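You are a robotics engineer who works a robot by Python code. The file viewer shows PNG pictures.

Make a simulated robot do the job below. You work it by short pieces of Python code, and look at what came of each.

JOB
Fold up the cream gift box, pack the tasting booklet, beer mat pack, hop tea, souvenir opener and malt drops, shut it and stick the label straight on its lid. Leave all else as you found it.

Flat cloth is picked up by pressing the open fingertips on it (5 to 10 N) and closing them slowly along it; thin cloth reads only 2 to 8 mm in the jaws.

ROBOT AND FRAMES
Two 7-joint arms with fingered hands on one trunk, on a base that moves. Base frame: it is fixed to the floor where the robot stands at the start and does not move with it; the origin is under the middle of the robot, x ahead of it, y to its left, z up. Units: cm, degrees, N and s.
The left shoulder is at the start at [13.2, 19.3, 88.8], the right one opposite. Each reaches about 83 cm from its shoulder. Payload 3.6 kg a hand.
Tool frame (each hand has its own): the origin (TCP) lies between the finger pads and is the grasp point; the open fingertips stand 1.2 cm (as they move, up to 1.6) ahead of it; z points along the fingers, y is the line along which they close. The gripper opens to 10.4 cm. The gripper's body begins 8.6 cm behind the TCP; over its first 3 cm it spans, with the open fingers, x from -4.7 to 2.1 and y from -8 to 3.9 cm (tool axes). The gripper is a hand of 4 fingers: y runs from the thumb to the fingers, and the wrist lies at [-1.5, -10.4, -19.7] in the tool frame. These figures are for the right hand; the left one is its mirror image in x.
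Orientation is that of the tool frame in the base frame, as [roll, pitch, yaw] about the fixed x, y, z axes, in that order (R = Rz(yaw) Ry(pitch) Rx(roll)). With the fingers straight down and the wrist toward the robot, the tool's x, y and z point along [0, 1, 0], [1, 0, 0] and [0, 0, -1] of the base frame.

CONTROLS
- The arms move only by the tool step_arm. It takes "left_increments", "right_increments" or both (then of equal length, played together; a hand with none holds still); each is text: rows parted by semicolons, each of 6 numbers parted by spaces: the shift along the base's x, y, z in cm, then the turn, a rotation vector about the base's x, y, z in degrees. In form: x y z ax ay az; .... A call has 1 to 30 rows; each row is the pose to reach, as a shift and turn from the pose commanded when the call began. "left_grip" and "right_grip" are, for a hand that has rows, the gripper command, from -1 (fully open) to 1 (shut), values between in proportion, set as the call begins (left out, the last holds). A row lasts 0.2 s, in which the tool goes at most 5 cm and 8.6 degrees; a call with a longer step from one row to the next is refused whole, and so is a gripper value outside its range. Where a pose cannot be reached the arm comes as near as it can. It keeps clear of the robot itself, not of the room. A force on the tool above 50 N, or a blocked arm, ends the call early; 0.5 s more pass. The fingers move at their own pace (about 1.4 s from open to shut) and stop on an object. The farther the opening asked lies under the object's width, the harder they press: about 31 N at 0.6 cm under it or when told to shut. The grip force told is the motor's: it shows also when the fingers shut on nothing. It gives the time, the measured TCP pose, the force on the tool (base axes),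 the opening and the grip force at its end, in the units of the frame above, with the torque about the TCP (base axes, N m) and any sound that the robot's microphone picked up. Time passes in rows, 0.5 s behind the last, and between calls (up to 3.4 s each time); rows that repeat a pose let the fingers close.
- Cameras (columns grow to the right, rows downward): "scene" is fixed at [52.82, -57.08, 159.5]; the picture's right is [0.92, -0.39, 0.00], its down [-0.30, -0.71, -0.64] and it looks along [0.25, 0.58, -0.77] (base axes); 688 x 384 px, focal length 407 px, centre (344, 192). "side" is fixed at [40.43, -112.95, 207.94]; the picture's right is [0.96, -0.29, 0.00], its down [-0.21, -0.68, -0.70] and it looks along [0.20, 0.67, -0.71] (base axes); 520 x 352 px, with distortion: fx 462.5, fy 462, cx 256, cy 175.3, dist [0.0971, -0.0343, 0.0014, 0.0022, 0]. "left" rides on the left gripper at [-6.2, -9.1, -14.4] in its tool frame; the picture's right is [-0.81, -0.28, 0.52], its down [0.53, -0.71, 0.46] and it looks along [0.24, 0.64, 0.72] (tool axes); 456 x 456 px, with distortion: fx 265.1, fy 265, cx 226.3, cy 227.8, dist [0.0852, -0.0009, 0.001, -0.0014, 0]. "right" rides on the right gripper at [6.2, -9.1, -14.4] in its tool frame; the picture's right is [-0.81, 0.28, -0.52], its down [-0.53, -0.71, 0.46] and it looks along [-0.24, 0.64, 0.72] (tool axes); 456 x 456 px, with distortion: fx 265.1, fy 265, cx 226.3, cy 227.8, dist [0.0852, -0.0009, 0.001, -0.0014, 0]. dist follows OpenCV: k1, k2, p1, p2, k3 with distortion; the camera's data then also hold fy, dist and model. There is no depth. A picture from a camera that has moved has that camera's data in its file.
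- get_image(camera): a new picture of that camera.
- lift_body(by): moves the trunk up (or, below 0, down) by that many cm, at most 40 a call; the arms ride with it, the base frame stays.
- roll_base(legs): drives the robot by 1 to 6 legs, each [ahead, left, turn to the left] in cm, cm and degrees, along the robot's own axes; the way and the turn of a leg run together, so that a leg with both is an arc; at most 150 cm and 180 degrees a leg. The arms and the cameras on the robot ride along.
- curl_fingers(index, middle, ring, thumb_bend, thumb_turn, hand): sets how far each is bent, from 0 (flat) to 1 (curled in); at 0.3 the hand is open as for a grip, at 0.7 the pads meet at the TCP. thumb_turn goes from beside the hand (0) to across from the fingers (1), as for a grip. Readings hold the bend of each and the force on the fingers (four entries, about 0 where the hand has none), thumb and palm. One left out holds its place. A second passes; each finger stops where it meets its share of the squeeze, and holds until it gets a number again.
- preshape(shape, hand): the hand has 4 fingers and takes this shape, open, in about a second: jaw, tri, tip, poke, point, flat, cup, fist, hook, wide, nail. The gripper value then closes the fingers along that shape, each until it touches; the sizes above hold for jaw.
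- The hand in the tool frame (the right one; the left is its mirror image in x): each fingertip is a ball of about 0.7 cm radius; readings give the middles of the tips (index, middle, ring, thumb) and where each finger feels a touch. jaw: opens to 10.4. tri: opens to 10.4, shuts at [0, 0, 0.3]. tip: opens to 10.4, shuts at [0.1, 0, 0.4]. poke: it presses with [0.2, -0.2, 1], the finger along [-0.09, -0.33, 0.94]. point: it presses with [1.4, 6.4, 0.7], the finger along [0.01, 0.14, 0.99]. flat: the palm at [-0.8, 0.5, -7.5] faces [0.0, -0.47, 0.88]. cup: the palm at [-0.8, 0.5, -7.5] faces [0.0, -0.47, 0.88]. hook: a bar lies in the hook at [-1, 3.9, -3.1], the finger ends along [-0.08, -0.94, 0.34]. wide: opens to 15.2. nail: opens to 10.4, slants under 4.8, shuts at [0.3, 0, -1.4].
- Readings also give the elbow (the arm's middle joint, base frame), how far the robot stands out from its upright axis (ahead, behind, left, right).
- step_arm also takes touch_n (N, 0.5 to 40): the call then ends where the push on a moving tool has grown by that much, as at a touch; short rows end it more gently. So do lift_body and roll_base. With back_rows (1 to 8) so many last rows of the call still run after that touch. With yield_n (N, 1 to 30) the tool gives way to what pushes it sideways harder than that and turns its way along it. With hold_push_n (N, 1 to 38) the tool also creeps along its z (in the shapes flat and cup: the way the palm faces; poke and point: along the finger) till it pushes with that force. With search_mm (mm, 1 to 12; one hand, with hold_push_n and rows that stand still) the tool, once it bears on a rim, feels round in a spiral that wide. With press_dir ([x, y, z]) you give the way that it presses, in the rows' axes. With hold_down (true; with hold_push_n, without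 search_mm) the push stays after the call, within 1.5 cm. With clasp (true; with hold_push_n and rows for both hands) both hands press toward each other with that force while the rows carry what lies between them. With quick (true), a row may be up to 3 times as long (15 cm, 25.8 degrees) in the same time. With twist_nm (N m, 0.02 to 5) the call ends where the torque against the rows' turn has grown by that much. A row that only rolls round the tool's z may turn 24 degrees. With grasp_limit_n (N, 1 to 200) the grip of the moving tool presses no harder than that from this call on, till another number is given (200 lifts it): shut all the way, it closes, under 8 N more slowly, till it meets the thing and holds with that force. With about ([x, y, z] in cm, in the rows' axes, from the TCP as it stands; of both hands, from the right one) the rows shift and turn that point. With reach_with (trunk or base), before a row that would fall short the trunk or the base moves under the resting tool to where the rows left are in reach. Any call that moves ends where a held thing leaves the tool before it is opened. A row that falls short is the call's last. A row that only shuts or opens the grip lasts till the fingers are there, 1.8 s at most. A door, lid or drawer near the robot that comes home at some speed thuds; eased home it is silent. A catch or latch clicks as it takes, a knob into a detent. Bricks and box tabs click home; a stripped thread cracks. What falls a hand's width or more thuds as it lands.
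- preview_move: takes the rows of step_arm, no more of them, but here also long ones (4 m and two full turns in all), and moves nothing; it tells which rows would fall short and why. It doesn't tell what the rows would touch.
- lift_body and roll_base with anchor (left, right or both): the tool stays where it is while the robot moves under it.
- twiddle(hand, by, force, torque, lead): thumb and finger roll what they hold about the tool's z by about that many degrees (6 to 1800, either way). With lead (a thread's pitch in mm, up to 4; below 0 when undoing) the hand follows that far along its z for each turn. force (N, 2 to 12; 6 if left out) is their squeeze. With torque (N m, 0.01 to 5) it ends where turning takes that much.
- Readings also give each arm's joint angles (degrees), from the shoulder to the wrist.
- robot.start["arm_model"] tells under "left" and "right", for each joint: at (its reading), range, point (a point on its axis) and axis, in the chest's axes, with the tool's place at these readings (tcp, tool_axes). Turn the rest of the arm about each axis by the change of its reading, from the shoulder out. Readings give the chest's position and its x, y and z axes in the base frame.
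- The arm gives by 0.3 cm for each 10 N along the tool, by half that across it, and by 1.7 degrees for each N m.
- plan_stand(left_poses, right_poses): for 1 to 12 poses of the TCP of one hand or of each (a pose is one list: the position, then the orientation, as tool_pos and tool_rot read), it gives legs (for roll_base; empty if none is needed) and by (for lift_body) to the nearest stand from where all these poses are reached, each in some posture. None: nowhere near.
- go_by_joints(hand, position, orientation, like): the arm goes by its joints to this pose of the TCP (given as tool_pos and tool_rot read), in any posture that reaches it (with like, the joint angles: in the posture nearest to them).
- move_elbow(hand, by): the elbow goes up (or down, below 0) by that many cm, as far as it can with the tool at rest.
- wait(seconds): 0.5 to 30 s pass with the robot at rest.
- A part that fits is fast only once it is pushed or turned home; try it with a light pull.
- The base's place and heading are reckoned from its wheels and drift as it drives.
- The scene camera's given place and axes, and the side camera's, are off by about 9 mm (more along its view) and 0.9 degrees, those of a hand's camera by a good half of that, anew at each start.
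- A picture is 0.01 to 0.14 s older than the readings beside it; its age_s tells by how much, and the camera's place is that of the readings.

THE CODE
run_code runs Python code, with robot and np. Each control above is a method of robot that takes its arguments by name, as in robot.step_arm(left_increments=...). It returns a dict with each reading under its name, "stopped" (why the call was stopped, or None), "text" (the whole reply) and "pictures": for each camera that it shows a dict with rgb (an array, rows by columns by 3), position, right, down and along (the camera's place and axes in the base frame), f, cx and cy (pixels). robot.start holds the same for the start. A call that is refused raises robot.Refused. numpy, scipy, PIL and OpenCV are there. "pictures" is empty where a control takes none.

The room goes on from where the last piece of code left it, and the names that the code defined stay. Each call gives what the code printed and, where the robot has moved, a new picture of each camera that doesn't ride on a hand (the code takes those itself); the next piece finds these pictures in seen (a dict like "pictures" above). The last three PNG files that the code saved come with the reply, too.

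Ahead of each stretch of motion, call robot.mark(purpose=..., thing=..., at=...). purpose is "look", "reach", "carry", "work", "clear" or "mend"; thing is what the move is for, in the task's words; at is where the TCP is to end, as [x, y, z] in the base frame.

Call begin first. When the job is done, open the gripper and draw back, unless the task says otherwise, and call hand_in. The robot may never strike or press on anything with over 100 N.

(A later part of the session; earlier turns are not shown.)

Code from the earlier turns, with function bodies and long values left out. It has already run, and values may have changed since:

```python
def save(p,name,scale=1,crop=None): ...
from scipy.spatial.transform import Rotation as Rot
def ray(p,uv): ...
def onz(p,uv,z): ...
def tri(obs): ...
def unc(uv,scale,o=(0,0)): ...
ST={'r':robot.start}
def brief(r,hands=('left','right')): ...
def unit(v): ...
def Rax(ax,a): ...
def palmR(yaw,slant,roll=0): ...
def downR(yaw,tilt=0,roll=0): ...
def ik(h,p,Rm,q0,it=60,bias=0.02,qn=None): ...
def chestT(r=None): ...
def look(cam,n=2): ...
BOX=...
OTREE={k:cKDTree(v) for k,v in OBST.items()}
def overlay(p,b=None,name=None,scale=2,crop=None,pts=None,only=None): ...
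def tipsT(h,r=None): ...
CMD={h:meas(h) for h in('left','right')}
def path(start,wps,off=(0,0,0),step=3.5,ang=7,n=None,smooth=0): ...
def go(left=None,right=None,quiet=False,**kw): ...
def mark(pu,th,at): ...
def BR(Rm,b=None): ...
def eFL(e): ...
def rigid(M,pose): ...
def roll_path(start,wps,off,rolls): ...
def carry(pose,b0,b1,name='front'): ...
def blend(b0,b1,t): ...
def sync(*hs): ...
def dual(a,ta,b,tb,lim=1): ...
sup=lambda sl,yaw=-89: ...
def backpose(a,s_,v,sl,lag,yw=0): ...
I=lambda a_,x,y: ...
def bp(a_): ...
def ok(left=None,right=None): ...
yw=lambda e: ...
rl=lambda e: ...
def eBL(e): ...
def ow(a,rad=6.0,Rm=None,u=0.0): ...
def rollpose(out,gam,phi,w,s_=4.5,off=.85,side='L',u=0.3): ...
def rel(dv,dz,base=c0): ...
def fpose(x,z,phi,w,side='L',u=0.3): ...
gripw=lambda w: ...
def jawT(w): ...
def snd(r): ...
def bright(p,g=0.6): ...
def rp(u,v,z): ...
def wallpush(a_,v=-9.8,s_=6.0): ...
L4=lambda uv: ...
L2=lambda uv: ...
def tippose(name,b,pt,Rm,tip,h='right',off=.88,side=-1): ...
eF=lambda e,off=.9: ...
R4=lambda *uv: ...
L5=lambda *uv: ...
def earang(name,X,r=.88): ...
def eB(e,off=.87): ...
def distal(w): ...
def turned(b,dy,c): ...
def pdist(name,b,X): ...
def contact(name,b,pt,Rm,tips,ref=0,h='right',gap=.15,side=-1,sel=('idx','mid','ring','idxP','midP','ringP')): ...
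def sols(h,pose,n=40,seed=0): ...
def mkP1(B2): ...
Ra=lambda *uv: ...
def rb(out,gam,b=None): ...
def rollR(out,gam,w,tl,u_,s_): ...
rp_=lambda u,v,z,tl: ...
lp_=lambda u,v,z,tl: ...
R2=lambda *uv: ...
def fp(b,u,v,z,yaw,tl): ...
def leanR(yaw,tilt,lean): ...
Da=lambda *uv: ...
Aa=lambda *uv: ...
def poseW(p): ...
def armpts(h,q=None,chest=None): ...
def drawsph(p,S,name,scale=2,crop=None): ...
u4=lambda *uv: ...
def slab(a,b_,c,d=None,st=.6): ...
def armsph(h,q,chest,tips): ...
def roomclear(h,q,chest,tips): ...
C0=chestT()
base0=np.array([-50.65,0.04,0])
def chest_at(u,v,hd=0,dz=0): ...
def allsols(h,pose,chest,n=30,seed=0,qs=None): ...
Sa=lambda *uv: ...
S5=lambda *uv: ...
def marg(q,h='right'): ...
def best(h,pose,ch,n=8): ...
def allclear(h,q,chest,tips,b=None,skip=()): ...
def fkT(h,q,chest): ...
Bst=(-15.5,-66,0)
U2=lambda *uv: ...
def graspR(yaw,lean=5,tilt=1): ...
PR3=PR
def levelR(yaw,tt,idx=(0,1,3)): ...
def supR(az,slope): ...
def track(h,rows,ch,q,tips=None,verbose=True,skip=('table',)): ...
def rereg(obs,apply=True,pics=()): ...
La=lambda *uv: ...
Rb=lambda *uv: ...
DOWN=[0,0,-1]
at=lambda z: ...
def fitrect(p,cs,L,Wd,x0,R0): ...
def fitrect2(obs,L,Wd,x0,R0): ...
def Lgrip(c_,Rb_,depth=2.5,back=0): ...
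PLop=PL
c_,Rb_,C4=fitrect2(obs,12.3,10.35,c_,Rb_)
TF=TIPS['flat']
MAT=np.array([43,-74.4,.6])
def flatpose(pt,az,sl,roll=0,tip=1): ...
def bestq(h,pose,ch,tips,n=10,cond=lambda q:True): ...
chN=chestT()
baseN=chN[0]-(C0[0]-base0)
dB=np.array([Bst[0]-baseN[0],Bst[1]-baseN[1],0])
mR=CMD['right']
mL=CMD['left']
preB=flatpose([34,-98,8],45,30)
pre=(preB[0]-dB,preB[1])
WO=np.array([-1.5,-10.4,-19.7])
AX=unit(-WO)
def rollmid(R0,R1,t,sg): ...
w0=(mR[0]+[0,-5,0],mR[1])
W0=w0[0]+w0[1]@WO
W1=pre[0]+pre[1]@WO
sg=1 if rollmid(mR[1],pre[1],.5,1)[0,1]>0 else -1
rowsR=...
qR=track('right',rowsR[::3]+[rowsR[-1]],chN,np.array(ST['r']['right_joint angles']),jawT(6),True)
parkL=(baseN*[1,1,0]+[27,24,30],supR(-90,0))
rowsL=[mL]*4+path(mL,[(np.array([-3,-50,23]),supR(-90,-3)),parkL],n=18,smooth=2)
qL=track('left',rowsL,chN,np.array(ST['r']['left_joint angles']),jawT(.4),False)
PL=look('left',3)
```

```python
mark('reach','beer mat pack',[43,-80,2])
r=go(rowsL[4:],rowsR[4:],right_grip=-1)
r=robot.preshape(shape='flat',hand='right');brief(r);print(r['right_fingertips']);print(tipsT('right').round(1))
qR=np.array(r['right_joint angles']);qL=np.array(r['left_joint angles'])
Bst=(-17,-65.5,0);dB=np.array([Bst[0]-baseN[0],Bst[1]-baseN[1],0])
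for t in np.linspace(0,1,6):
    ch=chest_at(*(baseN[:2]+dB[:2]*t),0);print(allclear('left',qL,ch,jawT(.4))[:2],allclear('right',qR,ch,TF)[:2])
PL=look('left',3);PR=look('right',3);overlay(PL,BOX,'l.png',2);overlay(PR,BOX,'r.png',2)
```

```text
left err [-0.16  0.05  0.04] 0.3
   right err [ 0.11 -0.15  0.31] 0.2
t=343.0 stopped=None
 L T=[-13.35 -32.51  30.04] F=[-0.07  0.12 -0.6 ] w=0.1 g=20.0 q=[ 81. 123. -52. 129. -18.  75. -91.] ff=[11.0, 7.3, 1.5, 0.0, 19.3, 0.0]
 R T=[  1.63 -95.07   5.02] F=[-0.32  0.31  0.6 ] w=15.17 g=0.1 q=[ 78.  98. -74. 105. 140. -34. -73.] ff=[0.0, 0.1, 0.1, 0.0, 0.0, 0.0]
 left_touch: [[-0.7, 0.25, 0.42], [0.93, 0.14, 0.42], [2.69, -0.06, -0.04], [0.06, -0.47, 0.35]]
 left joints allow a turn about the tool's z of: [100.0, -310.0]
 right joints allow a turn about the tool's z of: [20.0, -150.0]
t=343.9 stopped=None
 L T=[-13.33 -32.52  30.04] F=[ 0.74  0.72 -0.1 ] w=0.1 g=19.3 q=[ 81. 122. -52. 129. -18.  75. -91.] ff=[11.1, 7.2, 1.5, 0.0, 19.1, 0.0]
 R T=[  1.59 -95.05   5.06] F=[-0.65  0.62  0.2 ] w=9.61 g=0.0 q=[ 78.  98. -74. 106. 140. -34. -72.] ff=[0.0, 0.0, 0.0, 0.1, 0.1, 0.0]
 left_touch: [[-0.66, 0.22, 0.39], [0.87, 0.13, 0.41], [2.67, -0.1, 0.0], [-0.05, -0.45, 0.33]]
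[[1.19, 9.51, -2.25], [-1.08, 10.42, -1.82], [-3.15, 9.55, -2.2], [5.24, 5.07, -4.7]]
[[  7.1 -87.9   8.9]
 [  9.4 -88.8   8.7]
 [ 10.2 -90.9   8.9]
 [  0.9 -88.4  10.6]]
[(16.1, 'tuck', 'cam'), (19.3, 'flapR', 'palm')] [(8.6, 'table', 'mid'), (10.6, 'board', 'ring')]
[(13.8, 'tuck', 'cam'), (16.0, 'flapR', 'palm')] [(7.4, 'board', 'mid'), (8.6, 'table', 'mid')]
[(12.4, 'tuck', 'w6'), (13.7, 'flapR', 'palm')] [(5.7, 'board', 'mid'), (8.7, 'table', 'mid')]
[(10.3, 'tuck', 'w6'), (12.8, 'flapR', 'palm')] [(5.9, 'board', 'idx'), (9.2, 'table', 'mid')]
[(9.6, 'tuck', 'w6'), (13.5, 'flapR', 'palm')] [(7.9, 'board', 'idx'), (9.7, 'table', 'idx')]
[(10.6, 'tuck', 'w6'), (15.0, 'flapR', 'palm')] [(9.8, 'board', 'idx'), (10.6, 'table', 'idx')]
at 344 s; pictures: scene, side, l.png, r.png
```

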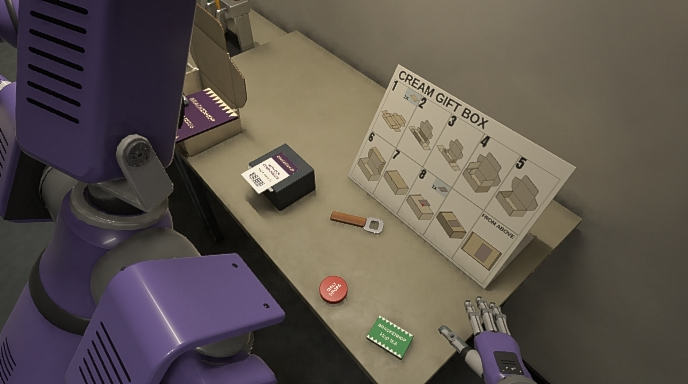

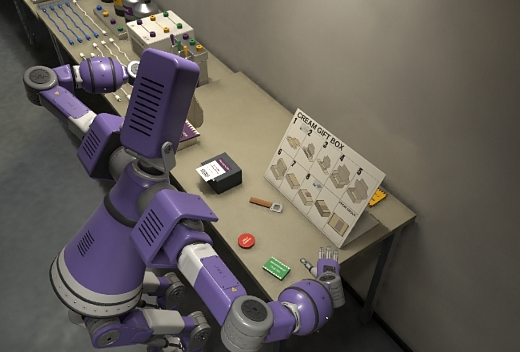

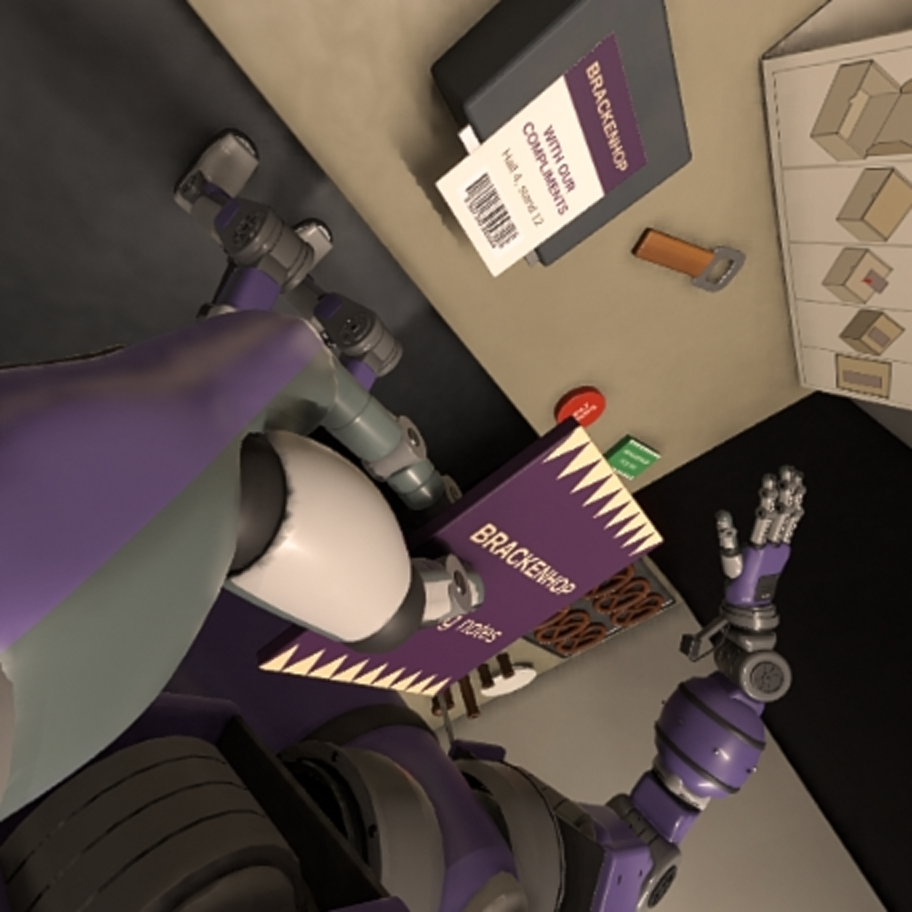

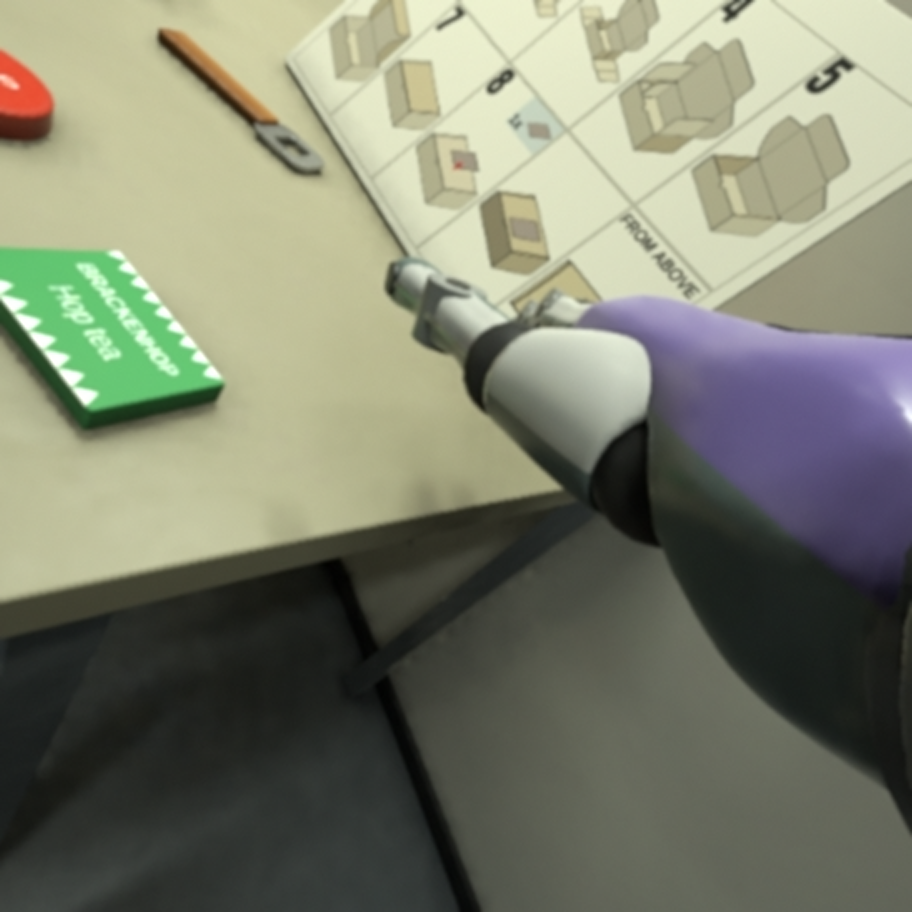

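```python
PLa3,PRa3=PL,PR
r=robot.roll_base(legs=[[float(round(dB[0],1)),float(round(dB[1],1)),0]]);brief(r)
PL=look('left',3);PR=look('right',3);save(PL,'l.png',2);save(PR,'r.png',2)
```

```text
t=350.1 stopped=stopped in leg 1: the robot was blocked (the scanner: something stands in the base's way); the commanded pose is now the measured one
 L T=[  4.44 -39.54  30.03] F=[-0.7   0.11 -0.2 ] w=0.1 g=20.0 q=[ 81. 122. -52. 129. -18.  75. -91.] ff=[11.7, 6.9, 2.0, 0.0, 19.7, 0.0]
 R T=[  18.93 -101.97    4.87] F=[ 0.66  0.11 -0.2 ] w=9.61 g=0.1 q=[ 78.  98. -74. 106. 140. -33. -72.] ff=[0.1, 0.0, 0.1, 0.0, 0.0, 0.0]
 left_touch: [[-0.74, 0.16, 0.46], [0.99, -0.03, 0.25], [2.73, -0.19, -0.05], [-0.03, -0.53, 0.28]]
 stops so far: 1
 stopped in leg 1: the robot was blocked (the scanner: something stands in the base's way); the commanded pose is now the measured one
at 350 s; pictures: scene, side, l.png, r.png
```

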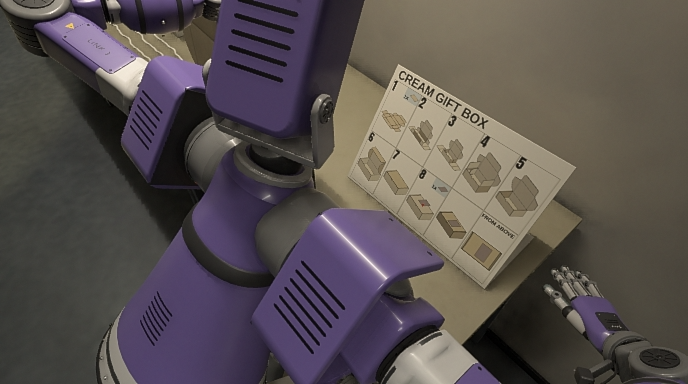

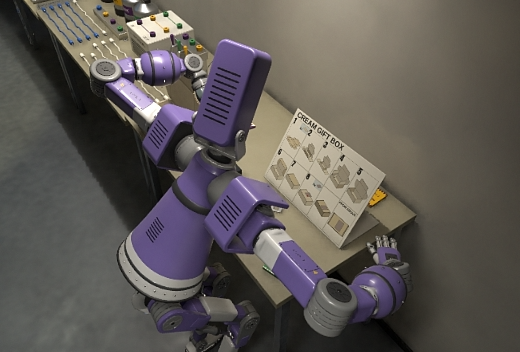

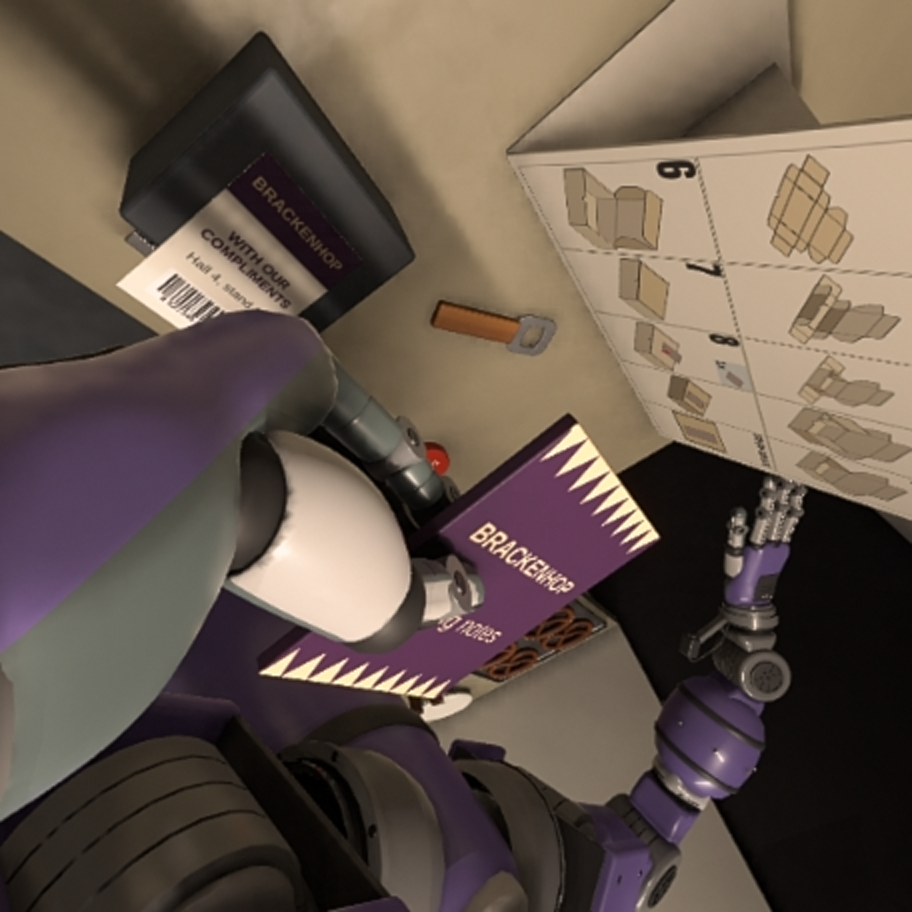

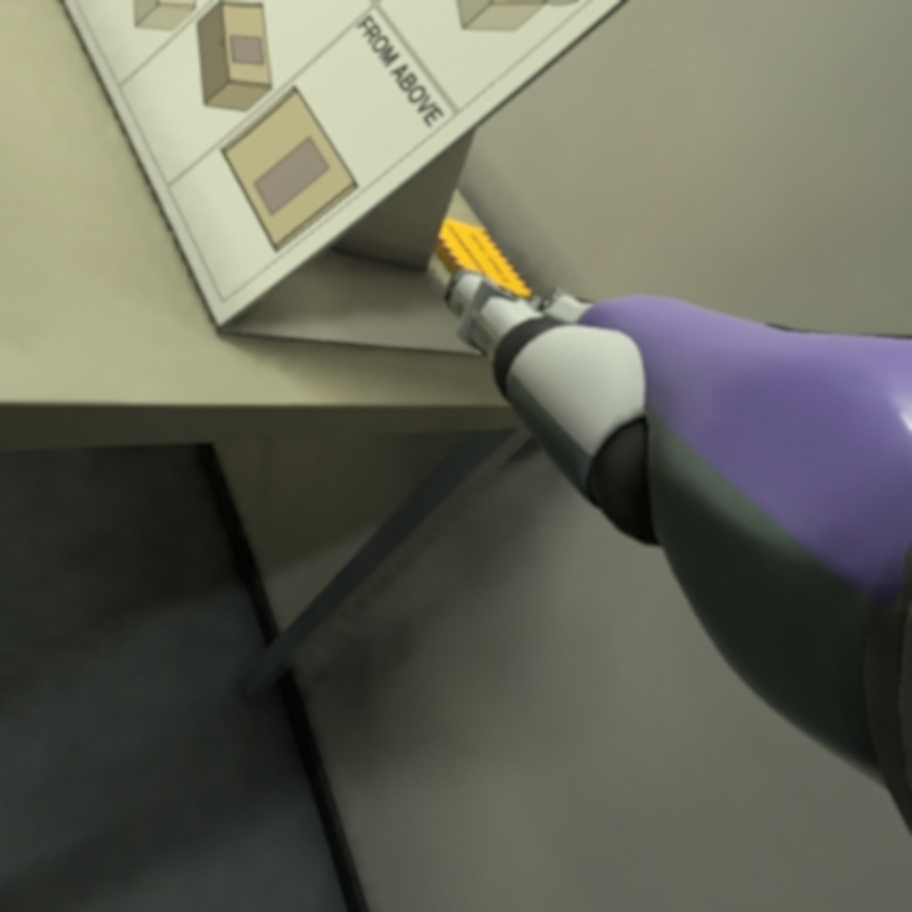

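```python
t=ST['r']['text'];print(t[t.find('chest position')-400:])
chN=chestT();baseN=chN[0]-(C0[0]-base0);print(baseN,np.degrees(np.arctan2(chN[1][1,1],chN[1][0,1]))-90)
for az in(65,72,80):
    for sl in(25,35):
        p=flatpose(MAT+[-.5,-.6,0],az,sl);q=bestq('right',p,chN,TF,10,lambda q:q[5]<0)
        print(az,sl,None if q is None else (q.round(0).tolist(),allclear('right',q,chN,TF,skip=('table',))[:2]))
for az in(45,55,65):
    p=(np.array([43,-92.75,.1]),supR(az,8));q=bestq('right',p,chN,jawT(5),10,lambda q:q[5]<0)
    print('pinch',az,None if q is None else (q.round(0).tolist(),allclear('right',q,chN,jawT(5))[:2]))
```

```text
01, 0.32, 0.0]
right_finger forces: [0.1, 0.0, 0.1, 0.0, 0.0, 0.0]
right_fingertips: [[1.22, 9.59, -2.53], [-1.12, 10.6, -1.85], [-3.27, 9.66, -2.44], [4.06, 5.74, -4.65]]
right_joint angles: [77.6, 98.0, -73.8, 105.6, 139.7, -33.4, -72.4]
right_elbow: [69.29, -69.53, 115.7]
trunk travel left (down, up): [-37.4, 16.3]
robot x, y, heading: [47.87, -23.13, 16.8]
stands out: [51.4, 26.6, 55.4, 60.2]
chest position: [53.69, -21.51, 115.0]
chest axes: [[0.8276, 0.2499, -0.5026], [-0.289, 0.9573, 0.0], [0.4812, 0.1453, 0.8645]]
stops so far: 1
stopped in leg 1: the robot was blocked (the scanner: something stands in the base's way); the commanded pose is now the measured one
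[-22.62 -63.25  -0.27] -0.10313162089781258
65 25 ([122.0, 36.0, -146.0, 64.0, -154.0, -40.0, -119.0], [(0.1, 'board', 'thP'), (5.6, 'wall', 'ring')])
65 35 ([69.0, 27.0, -16.0, 68.0, 68.0, -81.0, -61.0], [(1.7, 'board', 'thP'), (5.6, 'wall', 'ring')])
72 25 ([73.0, 22.0, -10.0, 50.0, 74.0, -83.0, -82.0], [(1.0, 'board', 'thP'), (5.4, 'wall', 'ring')])
72 35 ([75.0, 26.0, -19.0, 57.0, 72.0, -84.0, -71.0], [(2.7, 'board', 'thP'), (5.4, 'wall', 'ring')])
80 25 ([89.0, 20.0, -17.0, 21.0, 77.0, -86.0, -100.0], [(2.0, 'board', 'thP'), (5.2, 'wall', 'ring')])
80 35 ([85.0, 23.0, -24.0, 39.0, 74.0, -86.0, -85.0], [(3.1, 'board', 'fore'), (5.2, 'wall', 'ring')])
pinch 45 ([103.0, 56.0, -103.0, 66.0, 141.0, -31.0, 110.0], [(-0.3, 'table', 'ring'), (6.0, 'wall', 'th')])
pinch 55 ([96.0, 51.0, -90.0, 53.0, 139.0, -47.0, 98.0], [(-0.1, 'table', 'ring'), (6.2, 'wall', 'th')])
pinch 65 ([85.0, 15.0, 44.0, 33.0, 16.0, -94.0, 78.0], [(0.3, 'table', 'ring'), (4.9, 'wall', 'cam')])
at 350 s; pictures: none, as the robot has not moved
```

```python
BL=onz(PLa3,U2(761,58),-.1);BLb=onz(PRa3,U2(287,65),-.1);print(BL,BLb,tri([(PLa3,U2(761,58)),(PRa3,U2(287,65))]))
BRt=onz(PR3,U2(299,341),-.1);print(BRt,onz(PLop,U2(737,372),-.1),onz(PLa3,U2(801,390),-.1))
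lb1=onz(PLa3,U2(436,184),7.2);lb2=onz(PLa3,U2(615,33),7.2);lb3=onz(PLa3,U2(647,161),7.2);lb4=onz(PLa3,U2(493,277),7.2);print(lb1,lb2,lb3,lb4)
obs=[(PL,U2(507,152),BL),(PR,U2(220,331),BRt),(PL,U2(117,285),lb1),(PL,U2(266,151),lb2),(PL,U2(360,254),lb3)]
rereg(obs,True,(PL,PR))
for a in((0,402),(250,405),(500,406)):print('edge',onz(PR,U2(*a),-.25))
print('leg',onz(PR,U2(476,354),-.25),onz(PR,U2(424,269),-.25))
save(PR,'a.png',8,(190,80,290,180))
```

```text
[ 15.88 -45.2   -0.1 ] [ 15.44 -46.    -0.1 ] (array([ 15.88, -45.27,  -0.29]), array([0.1, 0.1]))
[ 16.68 -87.13  -0.1 ] [ 17.12 -88.49  -0.1 ] [ 17.32 -89.25  -0.1 ]
[ -6.98 -33.38   7.2 ] [  4.54 -33.5    7.2 ] [  4.5  -40.96   7.2 ] [ -7.08 -40.91   7.2 ]
drift [ 0.07 -0.07  0.21] about [  7. -48.   0.] res [-1.4 -1.2 -0.1 -0.2 -0.2  0.1  0.5 -0.2  1.   2.5]
edge [  8.85 -91.34  -0.25]
edge [ 16.73 -91.4   -0.25]
edge [ 33.59 -91.48  -0.25]
leg [ 34.49 -86.74  -0.25] [ 34.61 -78.01  -0.25]
at 350 s; pictures: a.png
```

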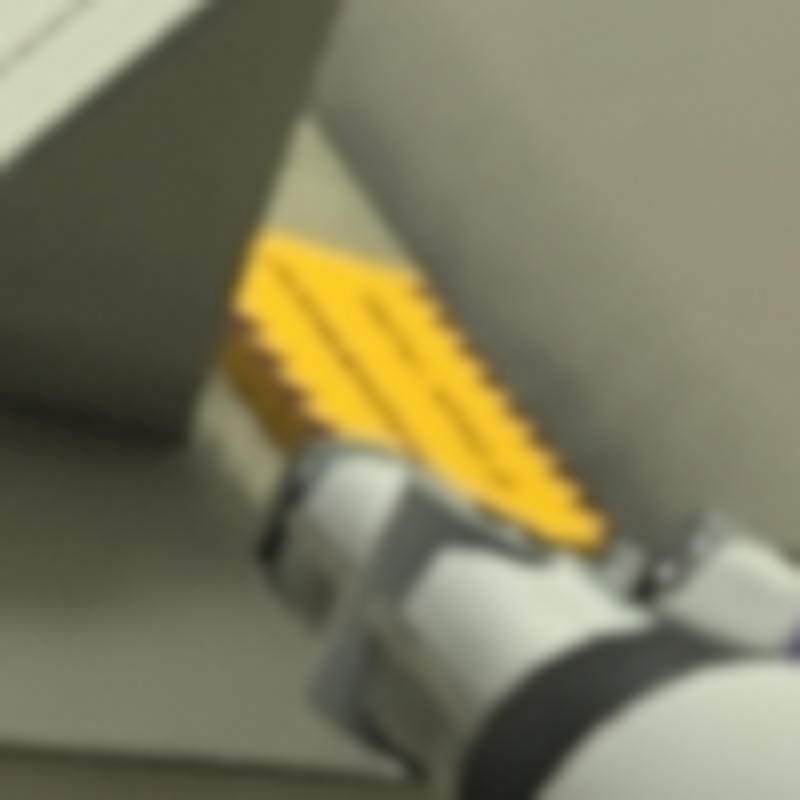

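```python
Ma=lambda *uv:np.array(unc(uv,8,(190,80)))
print(onz(PR,Ma(410,272),.8),onz(PR,Ma(615,535),.8))
sync('right');chN=chestT()
hv=flatpose([42.4,-75.3,3.2],72,35);w1=flatpose([38,-93,7.5],62,32);w2=flatpose([42,-85,6],72,35)
rows=path(CMD['right'],[w1,w2,hv],step=3,smooth=2)
q=track('right',rows,chN,np.array(ST['r']['right_joint angles']),TF,True)
print(ok(None,rows))
```

```text
[ 45.38 -70.82   0.8 ] [ 46.27 -79.38   0.8 ]
   0 [  21.6 -101.8    4.8] [ 78.  91. -70.  98. 135. -40. -70.]  [(7.1, 'board', 'idx'), (19.5, 'wall', 'ring')]
   1 [  24.6 -101.7    4.7] [ 80.  84. -67.  90. 131. -48. -70.]  [(6.6, 'board', 'idx'), (16.9, 'wall', 'ring')]
   2 [  27.6 -101.6    4.7] [ 84.  77. -65.  82. 128. -55. -71.]  [(6.3, 'board', 'idx'), (14.3, 'wall', 'ring')]
   3 [  30.3 -101.1    4.6] [ 87.  70. -65.  72. 125. -62. -74.]  [(6.3, 'board', 'idx'), (11.9, 'wall', 'ring')]
   4 [  32.8 -100.     4.4] [ 91.  63. -65.  64. 122. -67. -76.]  [(5.9, 'board', 'idx'), (9.9, 'wall', 'ring')]
   5 [ 34.8 -98.1   4.1] [ 94.  56. -66.  58. 120. -70. -78.]  [(5.5, 'board', 'th'), (8.2, 'wall', 'ring')]
   6 [ 36.4 -95.8   3.7] [ 96.  51. -67.  53. 118. -72. -79.]  [(4.3, 'board', 'th'), (7.0, 'wall', 'ring')]
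   7 [ 37.5 -93.2   3.1] [ 97.  47. -68.  52. 116. -72. -79.]  [(3.5, 'board', 'th'), (6.3, 'wall', 'ring')]
   8 [ 37.9 -90.5   2.4] [ 97.  45. -69.  54. 115. -69. -76.]  [(3.7, 'board', 'th'), (5.8, 'wall', 'ring')]
   9 [ 38.1 -87.6   1.6] [ 96.  44. -70.  57. 114. -66. -73.]  [(3.8, 'board', 'thP'), (5.6, 'wall', 'ring')]
   10 [ 38.2 -84.8   0.8] [ 95.  42. -71.  60. 113. -63. -70.]  [(4.1, 'board', 'thP'), (5.5, 'wall', 'ring')]
True
at 350 s; pictures: scene, side
```

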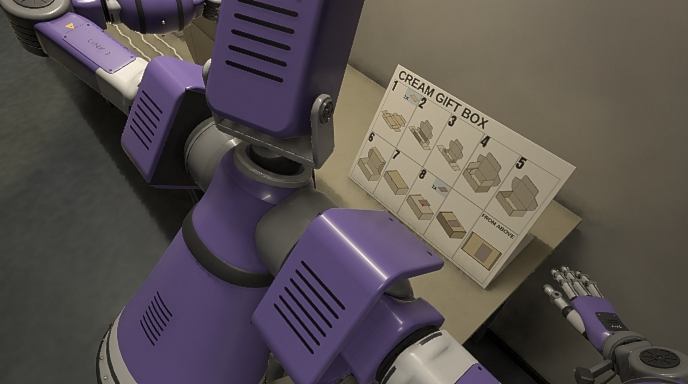

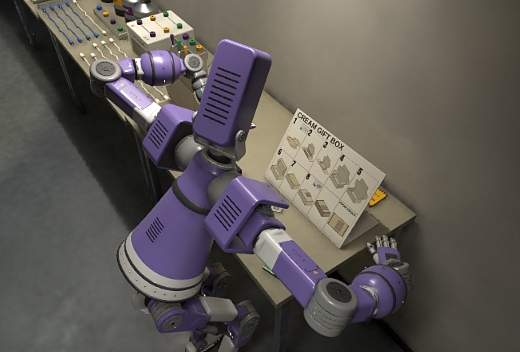

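```python
r=go(None,rows[:7]);print(tipsT('right').round(1))
PR=look('right',4);PD=look('side',3)
save(PR,'r.png',2);save(PD,'d.png',6,(330,160,450,280))
```

```text
right err [-0.12 -0.2   0.11] 0.3
t=352.0 stopped=None
 L T=[  4.4  -39.47  30.03] F=[ 0.15  0.48 -0.7 ] w=0.15 g=19.8 q=[ 81. 122. -52. 130. -19.  75. -91.] ff=[11.3, 7.0, 2.5, 0.0, 20.1, 0.1]
 R T=[ 36.3  -95.99   3.81] F=[ 0.33 -0.63  0.  ] w=9.61 g=0.1 q=[ 96.  51. -67.  53. 118. -72. -80.] ff=[0.1, 0.0, 0.1, 0.0, 0.1, 0.0]
 left_touch: [[-0.64, 0.24, 0.43], [0.89, 0.04, 0.35], [2.58, -0.18, -0.04], [0.05, -0.54, 0.35]]
 right joints allow a turn about the tool's z of: [210.0, -20.0]
 stops so far: 1
[[ 38.3 -86.9   7.3]
 [ 40.9 -86.6   6.8]
 [ 42.6 -88.3   7.3]
 [ 34.3 -89.7   9. ]]
at 352 s; pictures: scene, side, r.png, d.png
```

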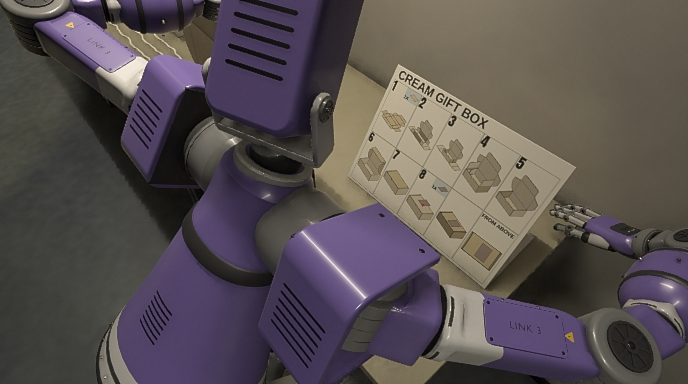

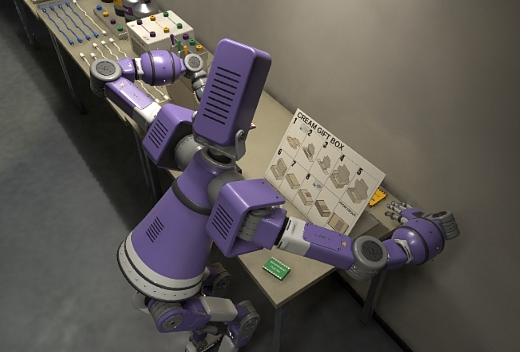

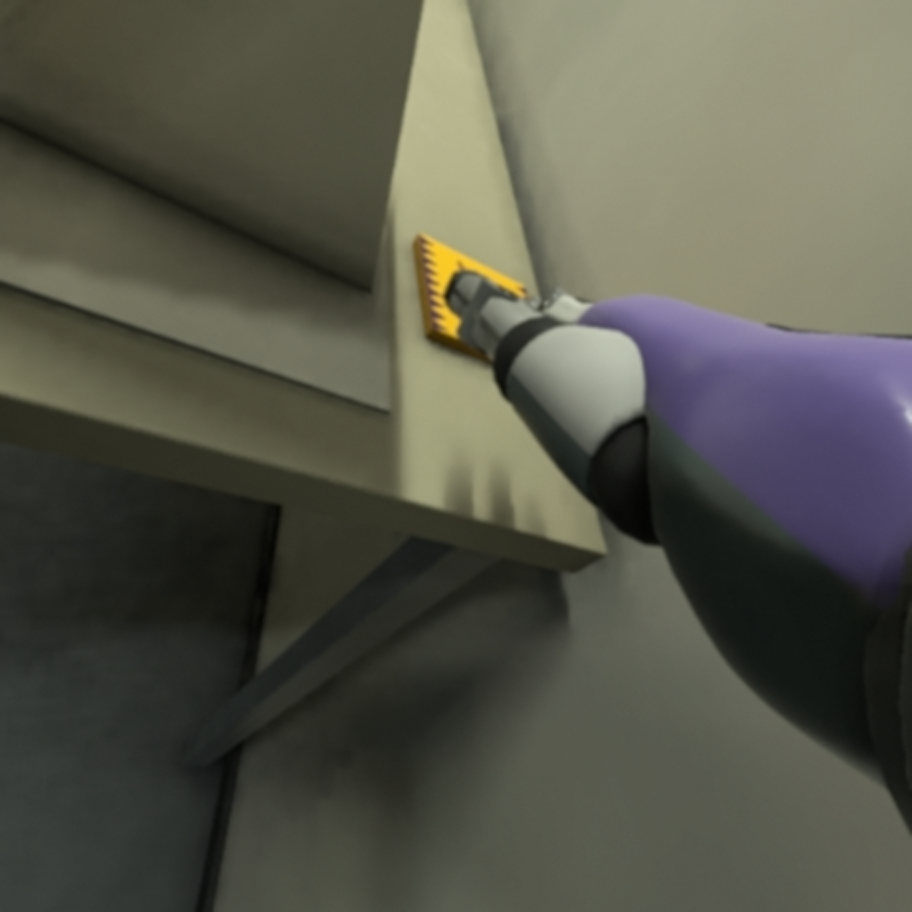

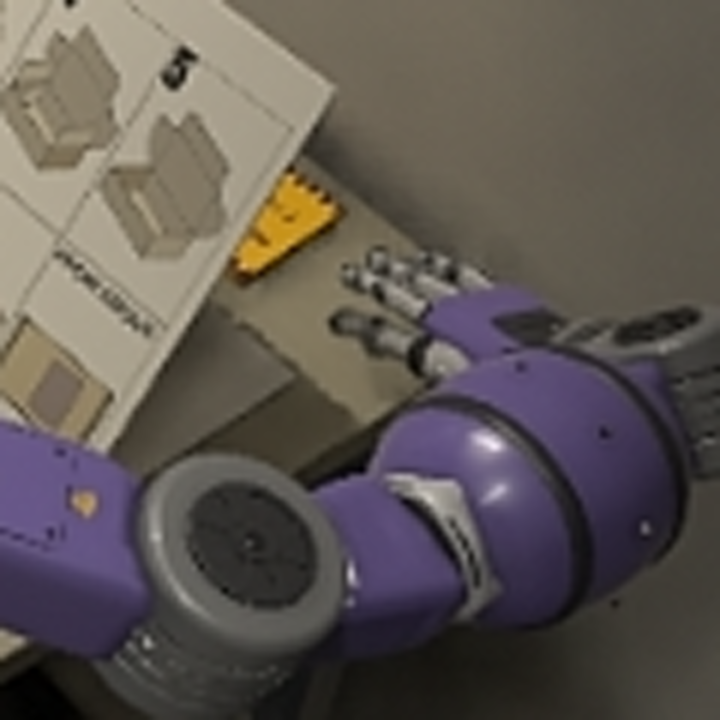

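```python
save(PR,'a.png',10,(195,105,285,195))
print('plate corner',onz(PR,U2(389,411),-.2),'strut',onz(PR,U2(372,291),-.2),'table corner',onz(PR,U2(606,553),-.25))
for a in((0,394),(280,466),(450,511)):print('edge',onz(PR,U2(*a),-.25))
for z in(.6,.9):print(z,onz(PR,U2(420,233),z),onz(PR,U2(436,335),z),onz(PR,U2(524,286),z))
print('bottom',onz(PR,U2(413,243),-.25),onz(PR,U2(427,338),-.25))
```

```text
plate corner [ 35.93 -86.38  -0.2 ] strut [ 34.81 -77.76  -0.2 ] table corner [ 49.21 -91.08  -0.25]
edge [ 23.02 -91.22  -0.25]
edge [ 31.3  -91.18  -0.25]
edge [ 39.13 -91.14  -0.25]
0.6 [ 37.72 -70.55   0.6 ] [ 38.44 -80.2    0.6 ] [ 46.67 -69.98   0.6 ]
0.9 [ 37.53 -71.15   0.9 ] [ 38.24 -80.63   0.9 ] [ 46.32 -70.59   0.9 ]
bottom [ 37.66 -70.56  -0.25] [ 38.37 -79.63  -0.25]
at 352 s; pictures: a.png
```

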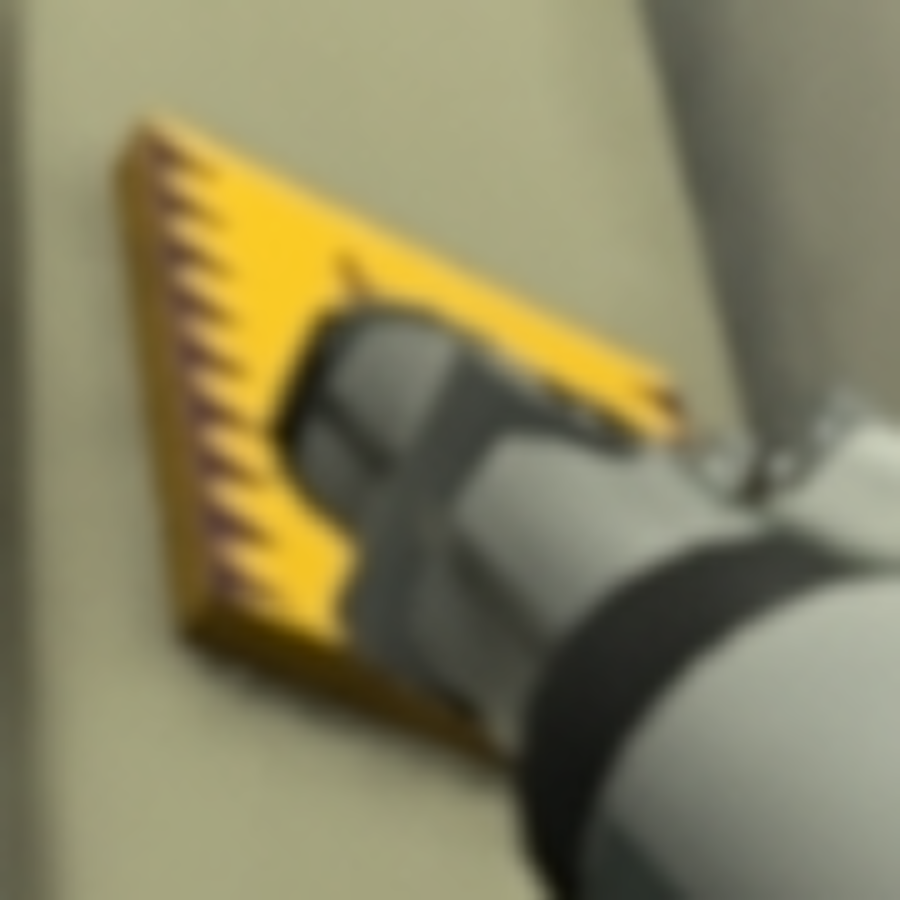

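```python
from scipy.spatial import cKDTree
def onv(p,uv,v):
    o,d=ray(p,uv);return o+d*(v-o[1])/d[1]
s1=onv(PR,U2(422,2),-77.8);s0=onv(PR,U2(372,291),-77.8);print(s0,s1,onv(PR,U2(400,130),-77.8))
top=s0+(s1-s0)*(22-s0[2])/(s1[2]-s0[2]);print(top)
def tripts(a,b_,c,n=50):return np.array([a+(b_-a)*i/n+(c-a)*j/n for i in range(n+1) for j in range(n+1-i)])
def quadpts(a,b_,c,n=60):return np.array([a+(b_-a)*i/n+(c-a)*j/n for i in range(n+1) for j in range(n+1)])
Bd=np.vstack([tripts(s0,top,np.array([17,-77.8,0])),quadpts(np.array([16.7,-87.1,0]),np.array([31.9,-86.6,26.3]),np.array([15.9,-45.2,0]),90),quadpts(np.array([16.7,-87.1,0]),np.array([36,-86.4,0]),np.array([15.9,-45.2,0]),60),tripts(s0+[-.5,24,0],top+[-.5,24,0],np.array([16.5,-53.8,0]))])
OTREE['board']=cKDTree(Bd)
MAT=np.array([42.5,-74.8,.6]);TFw=TF.copy();TFw[3]=[4.6,5.4,-4.7]
q0=np.array(ST['r']['right_joint angles'])
for az,sl,ro,tip in((72,32,0,1),(78,32,0,1),(72,32,-15,0),(76,32,-15,0),(76,32,15,0)):
    p=flatpose(MAT+[0,-.3,0],az,sl,ro,tip);q,e=ik('right',chN[1].T@(p[0]-chN[0]),chN[1].T@p[1],q0)
    print(az,sl,ro,q.round(0),round(e,1),allclear('right',q,chN,TFw,skip=('table',))[:2],(p[0]+TF@p[1].T).round(1).tolist())
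```

```text
[ 34.8  -77.8   -0.17] [ 31.17 -77.8   11.99] [ 32.38 -77.8    7.88]
[ 28.19 -77.8   22.  ]
72 32 0 [ 91.  40. -69.  54. 116. -61. -77.] 0.0 [(1.0, 'board', 'th'), (5.4, 'wall', 'ring')] [[40.1, -75.3, 1.5], [42.5, -75.1, 1.2], [44.2, -76.6, 1.4], [36.1, -78.4, 3.1]]
78 32 0 [ 94.  33. -69.  40. 118. -70. -87.] 0.0 [(1.7, 'board', 'th'), (5.2, 'wall', 'ring')] [[40.2, -75.5, 1.5], [42.5, -75.1, 1.2], [44.4, -76.4, 1.4], [36.4, -79.1, 3.1]]
72 32 -15 [ 94.  33. -67.  43. 115. -62. -95.] 0.0 [(2.3, 'board', 'th'), (2.9, 'wall', 'ring')] [[42.5, -75.1, 1.2], [44.8, -74.6, 1.4], [46.7, -75.8, 2.0], [38.6, -78.7, 2.2]]
76 32 -15 [  96.   27.  -66.   30.  116.  -68. -104.] 0.0 [(2.5, 'board', 'th'), (2.9, 'wall', 'ring')] [[42.5, -75.1, 1.2], [44.8, -74.4, 1.4], [46.7, -75.5, 2.0], [38.9, -79.0, 2.2]]
76 32 15 [ 97.  25. -69.  23. 120. -75. -79.] 0.0 [(3.2, 'wall', 'ring'), (3.4, 'board', 'th')] [[42.5, -75.1, 1.2], [44.8, -75.0, 0.4], [46.4, -76.6, 0.1], [38.6, -78.1, 3.5]]
at 352 s; pictures: none, as the robot has not moved
```

```python
pt=MAT+[-.1,-.3,0]
hv=flatpose(pt+[0,0,1.2],72,32,-15,0);w2=flatpose(pt+[-.3,-4,3.5],72,33,-12,0)
rows=path(CMD['right'],[w2,hv],step=2.6,ang=6,smooth=1)
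q=track('right',rows,chN,q0,TFw,True);print(ok(None,rows))
mark('reach','beer mat pack',flatpose(pt,72,32,-15,0)[0])
r=go(None,rows);print(tipsT('right').round(2))
r=go(None,path(CMD['right'],[flatpose(pt+[0,0,-.8],72,32,-15,0)],step=.3),touch_n=2.5);print(tipsT('right').round(2),r['right_fingertips'])
```

```text
0 [ 37.8 -94.    3.1] [ 96.  48. -67.  52. 117. -71. -82.]  [(6.1, 'wall', 'ring'), (6.7, 'board', 'idx')]
   1 [ 39.2 -92.2   2.5] [ 96.  45. -67.  50. 116. -69. -85.]  [(5.2, 'wall', 'ring'), (6.6, 'board', 'th')]
   2 [ 40.6 -90.4   2. ] [ 97.  42. -67.  47. 116. -68. -88.]  [(4.2, 'wall', 'ring'), (5.9, 'board', 'th')]
   3 [ 41.7 -88.5   1.2] [ 96.  39. -67.  46. 115. -67. -91.]  [(3.6, 'wall', 'ring'), (5.1, 'board', 'th')]
   4 [ 42.4 -86.6   0.2] [ 96.  37. -67.  45. 115. -64. -92.]  [(3.2, 'wall', 'ring'), (4.2, 'board', 'th')]
   5 [ 42.7 -84.6  -0.9] [ 94.  35. -67.  46. 114. -62. -92.]  [(3.0, 'wall', 'ring'), (3.1, 'board', 'th')]
True
   right err [-0.05  0.09 -0.1 ] 0.3
t=353.6 stopped=None
 L T=[  4.4  -39.46  30.03] F=[-0.54 -0.04 -0.3 ] w=0.15 g=20.1 q=[ 81. 122. -52. 129. -19.  75. -91.] ff=[12.2, 5.5, 2.2, 0.0, 19.3, 0.1]
 R T=[ 42.69 -84.49  -1.05] F=[-0.04  0.54 -0.4 ] w=9.61 g=0.1 q=[ 94.  34. -68.  45. 115. -62. -93.] ff=[0.2, 0.1, 0.0, 0.1, 0.0, 0.0]
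 left_touch: [[-0.65, 0.24, 0.46], [1.07, -0.01, 0.25], [2.79, -0.2, -0.05], [0.03, -0.55, 0.32]]
 right joints allow a turn about the tool's z of: [40.0, -20.0]
 stops so far: 1
[[ 42.27 -75.09   2.31]
 [ 44.83 -74.42   2.28]
 [ 46.62 -75.75   3.2 ]
 [ 38.51 -78.59   3.28]]
   right err [-0.1   0.19  0.83] 0.5
t=355.5 stopped=stopped in row 7 (right hand): the force on the tool changed by as much as was asked; the commanded pose now lies on the row's line, as far along as the tool got
 L T=[  4.39 -39.45  30.03] F=[ 0.42 -0.34  0.4 ] w=0.15 g=19.7 q=[ 81. 122. -52. 129. -19.  75. -91.] ff=[12.3, 5.2, 2.5, 0.0, 19.5, 0.0]
 R T=[ 42.63 -84.39  -2.12] F=[0.13 0.07 1.8 ] w=9.61 g=0.0 q=[ 93.  34. -67.  43. 115. -61. -95.] ff=[1.4, 0.3, 0.0, 0.0, 0.0, 0.0]
 left_touch: [[-0.7, 0.23, 0.37], [1.02, 0.05, 0.37], [2.65, -0.24, 0.04], [0.01, -0.46, 0.16]]
 right_touch: [[1.29, 9.63, -2.0], None, None, None]
 right joints allow a turn about the tool's z of: [40.0, -10.0]
 stops so far: 1
 stopped in row 7 (right hand): the force on the tool changed by as much as was asked; the commanded pose now lies on the row's line, as far along as the tool got
[[ 42.3  -74.93   1.31]
 [ 44.58 -74.33   1.45]
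 [ 46.59 -75.7    2.22]
 [ 38.46 -78.51   2.24]] [[1.18, 9.68, -2.5], [-0.94, 10.61, -2.05], [-3.27, 9.66, -2.44], [4.06, 5.74, -4.65]]
at 355 s; pictures: scene, side
```

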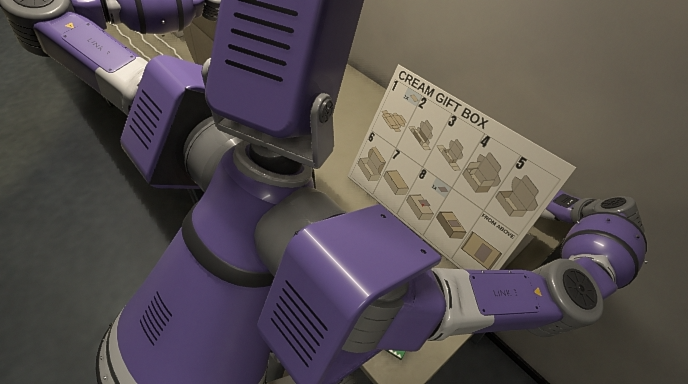

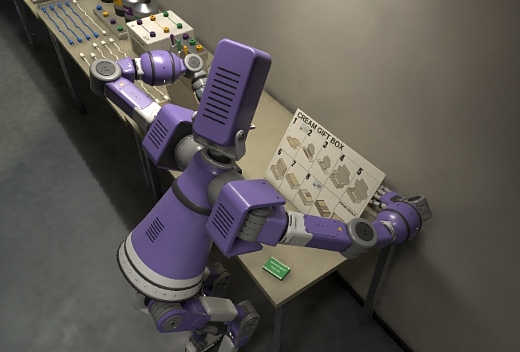

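```python
p1,R1=CMD['right'];ti=TF[0];t0_=p1+R1@ti
def dragrow(s):
    Rm=palmR(72-20*s/15.2,32,-15-2*min(1,s/3));return t0_+[0,-s,0]-Rm@ti,Rm
rows=[dragrow(s) for s in(0,0,.3,1,2,3.3,4.8,6.3,7.8,9.2,10.3,11)]
track('right',rows+[dragrow(15.2)],chN,np.array(ST['r']['right_joint angles']),TFw,False)
mark('work','beer mat pack',dragrow(15.2)[0])
r=go(None,rows,hold_push_n=4,press_dir=DOWN);print(tipsT('right').round(2))
PR=look('right',4);PD=look('side',3);PS=look('scene',3)
save(PR,'r.png',2);save(PD,'d.png',6,(330,160,450,280));save(PS,'s.png',6,(500,150,640,290))
```

```text
12 [ 39.6 -99.3  -1.9] [ 86.  53. -64.  55. 117. -52. -88.]  [(3.6, 'wall', 'ring'), (5.5, 'board', 'th')]
   right err [ 0.09 -0.08 -0.13] 0.5
t=358.4 stopped=None
 L T=[  4.37 -39.44  30.03] F=[ 0.29 -0.09 -0.8 ] w=0.07 g=20.0 q=[ 81. 122. -52. 129. -19.  75. -91.] ff=[12.5, 4.7, 2.7, 0.0, 19.2, 0.0]
 R T=[ 40.6  -95.37  -2.07] F=[0.13 1.43 5.2 ] w=9.61 g=0.1 q=[ 86.  48. -61.  53. 114. -54. -90.] ff=[3.7, 0.8, 0.0, 0.1, 0.1, 0.0]
 left_touch: [[-0.64, 0.21, 0.4], [1.13, 0.01, 0.28], [2.69, -0.32, -0.02], [-0.04, -0.48, 0.22]]
 right_touch: [[1.3, 9.64, -1.95], [-0.86, 10.54, -1.34], None, None]
 right joints allow a turn about the tool's z of: [30.0, -30.0]
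 stops so far: 1
[[ 42.31 -86.09   1.24]
 [ 44.85 -85.99   1.38]
 [ 46.32 -87.74   2.3 ]
 [ 37.77 -88.6    2.07]]
at 358 s; pictures: scene, side, r.png, d.png, s.png
```

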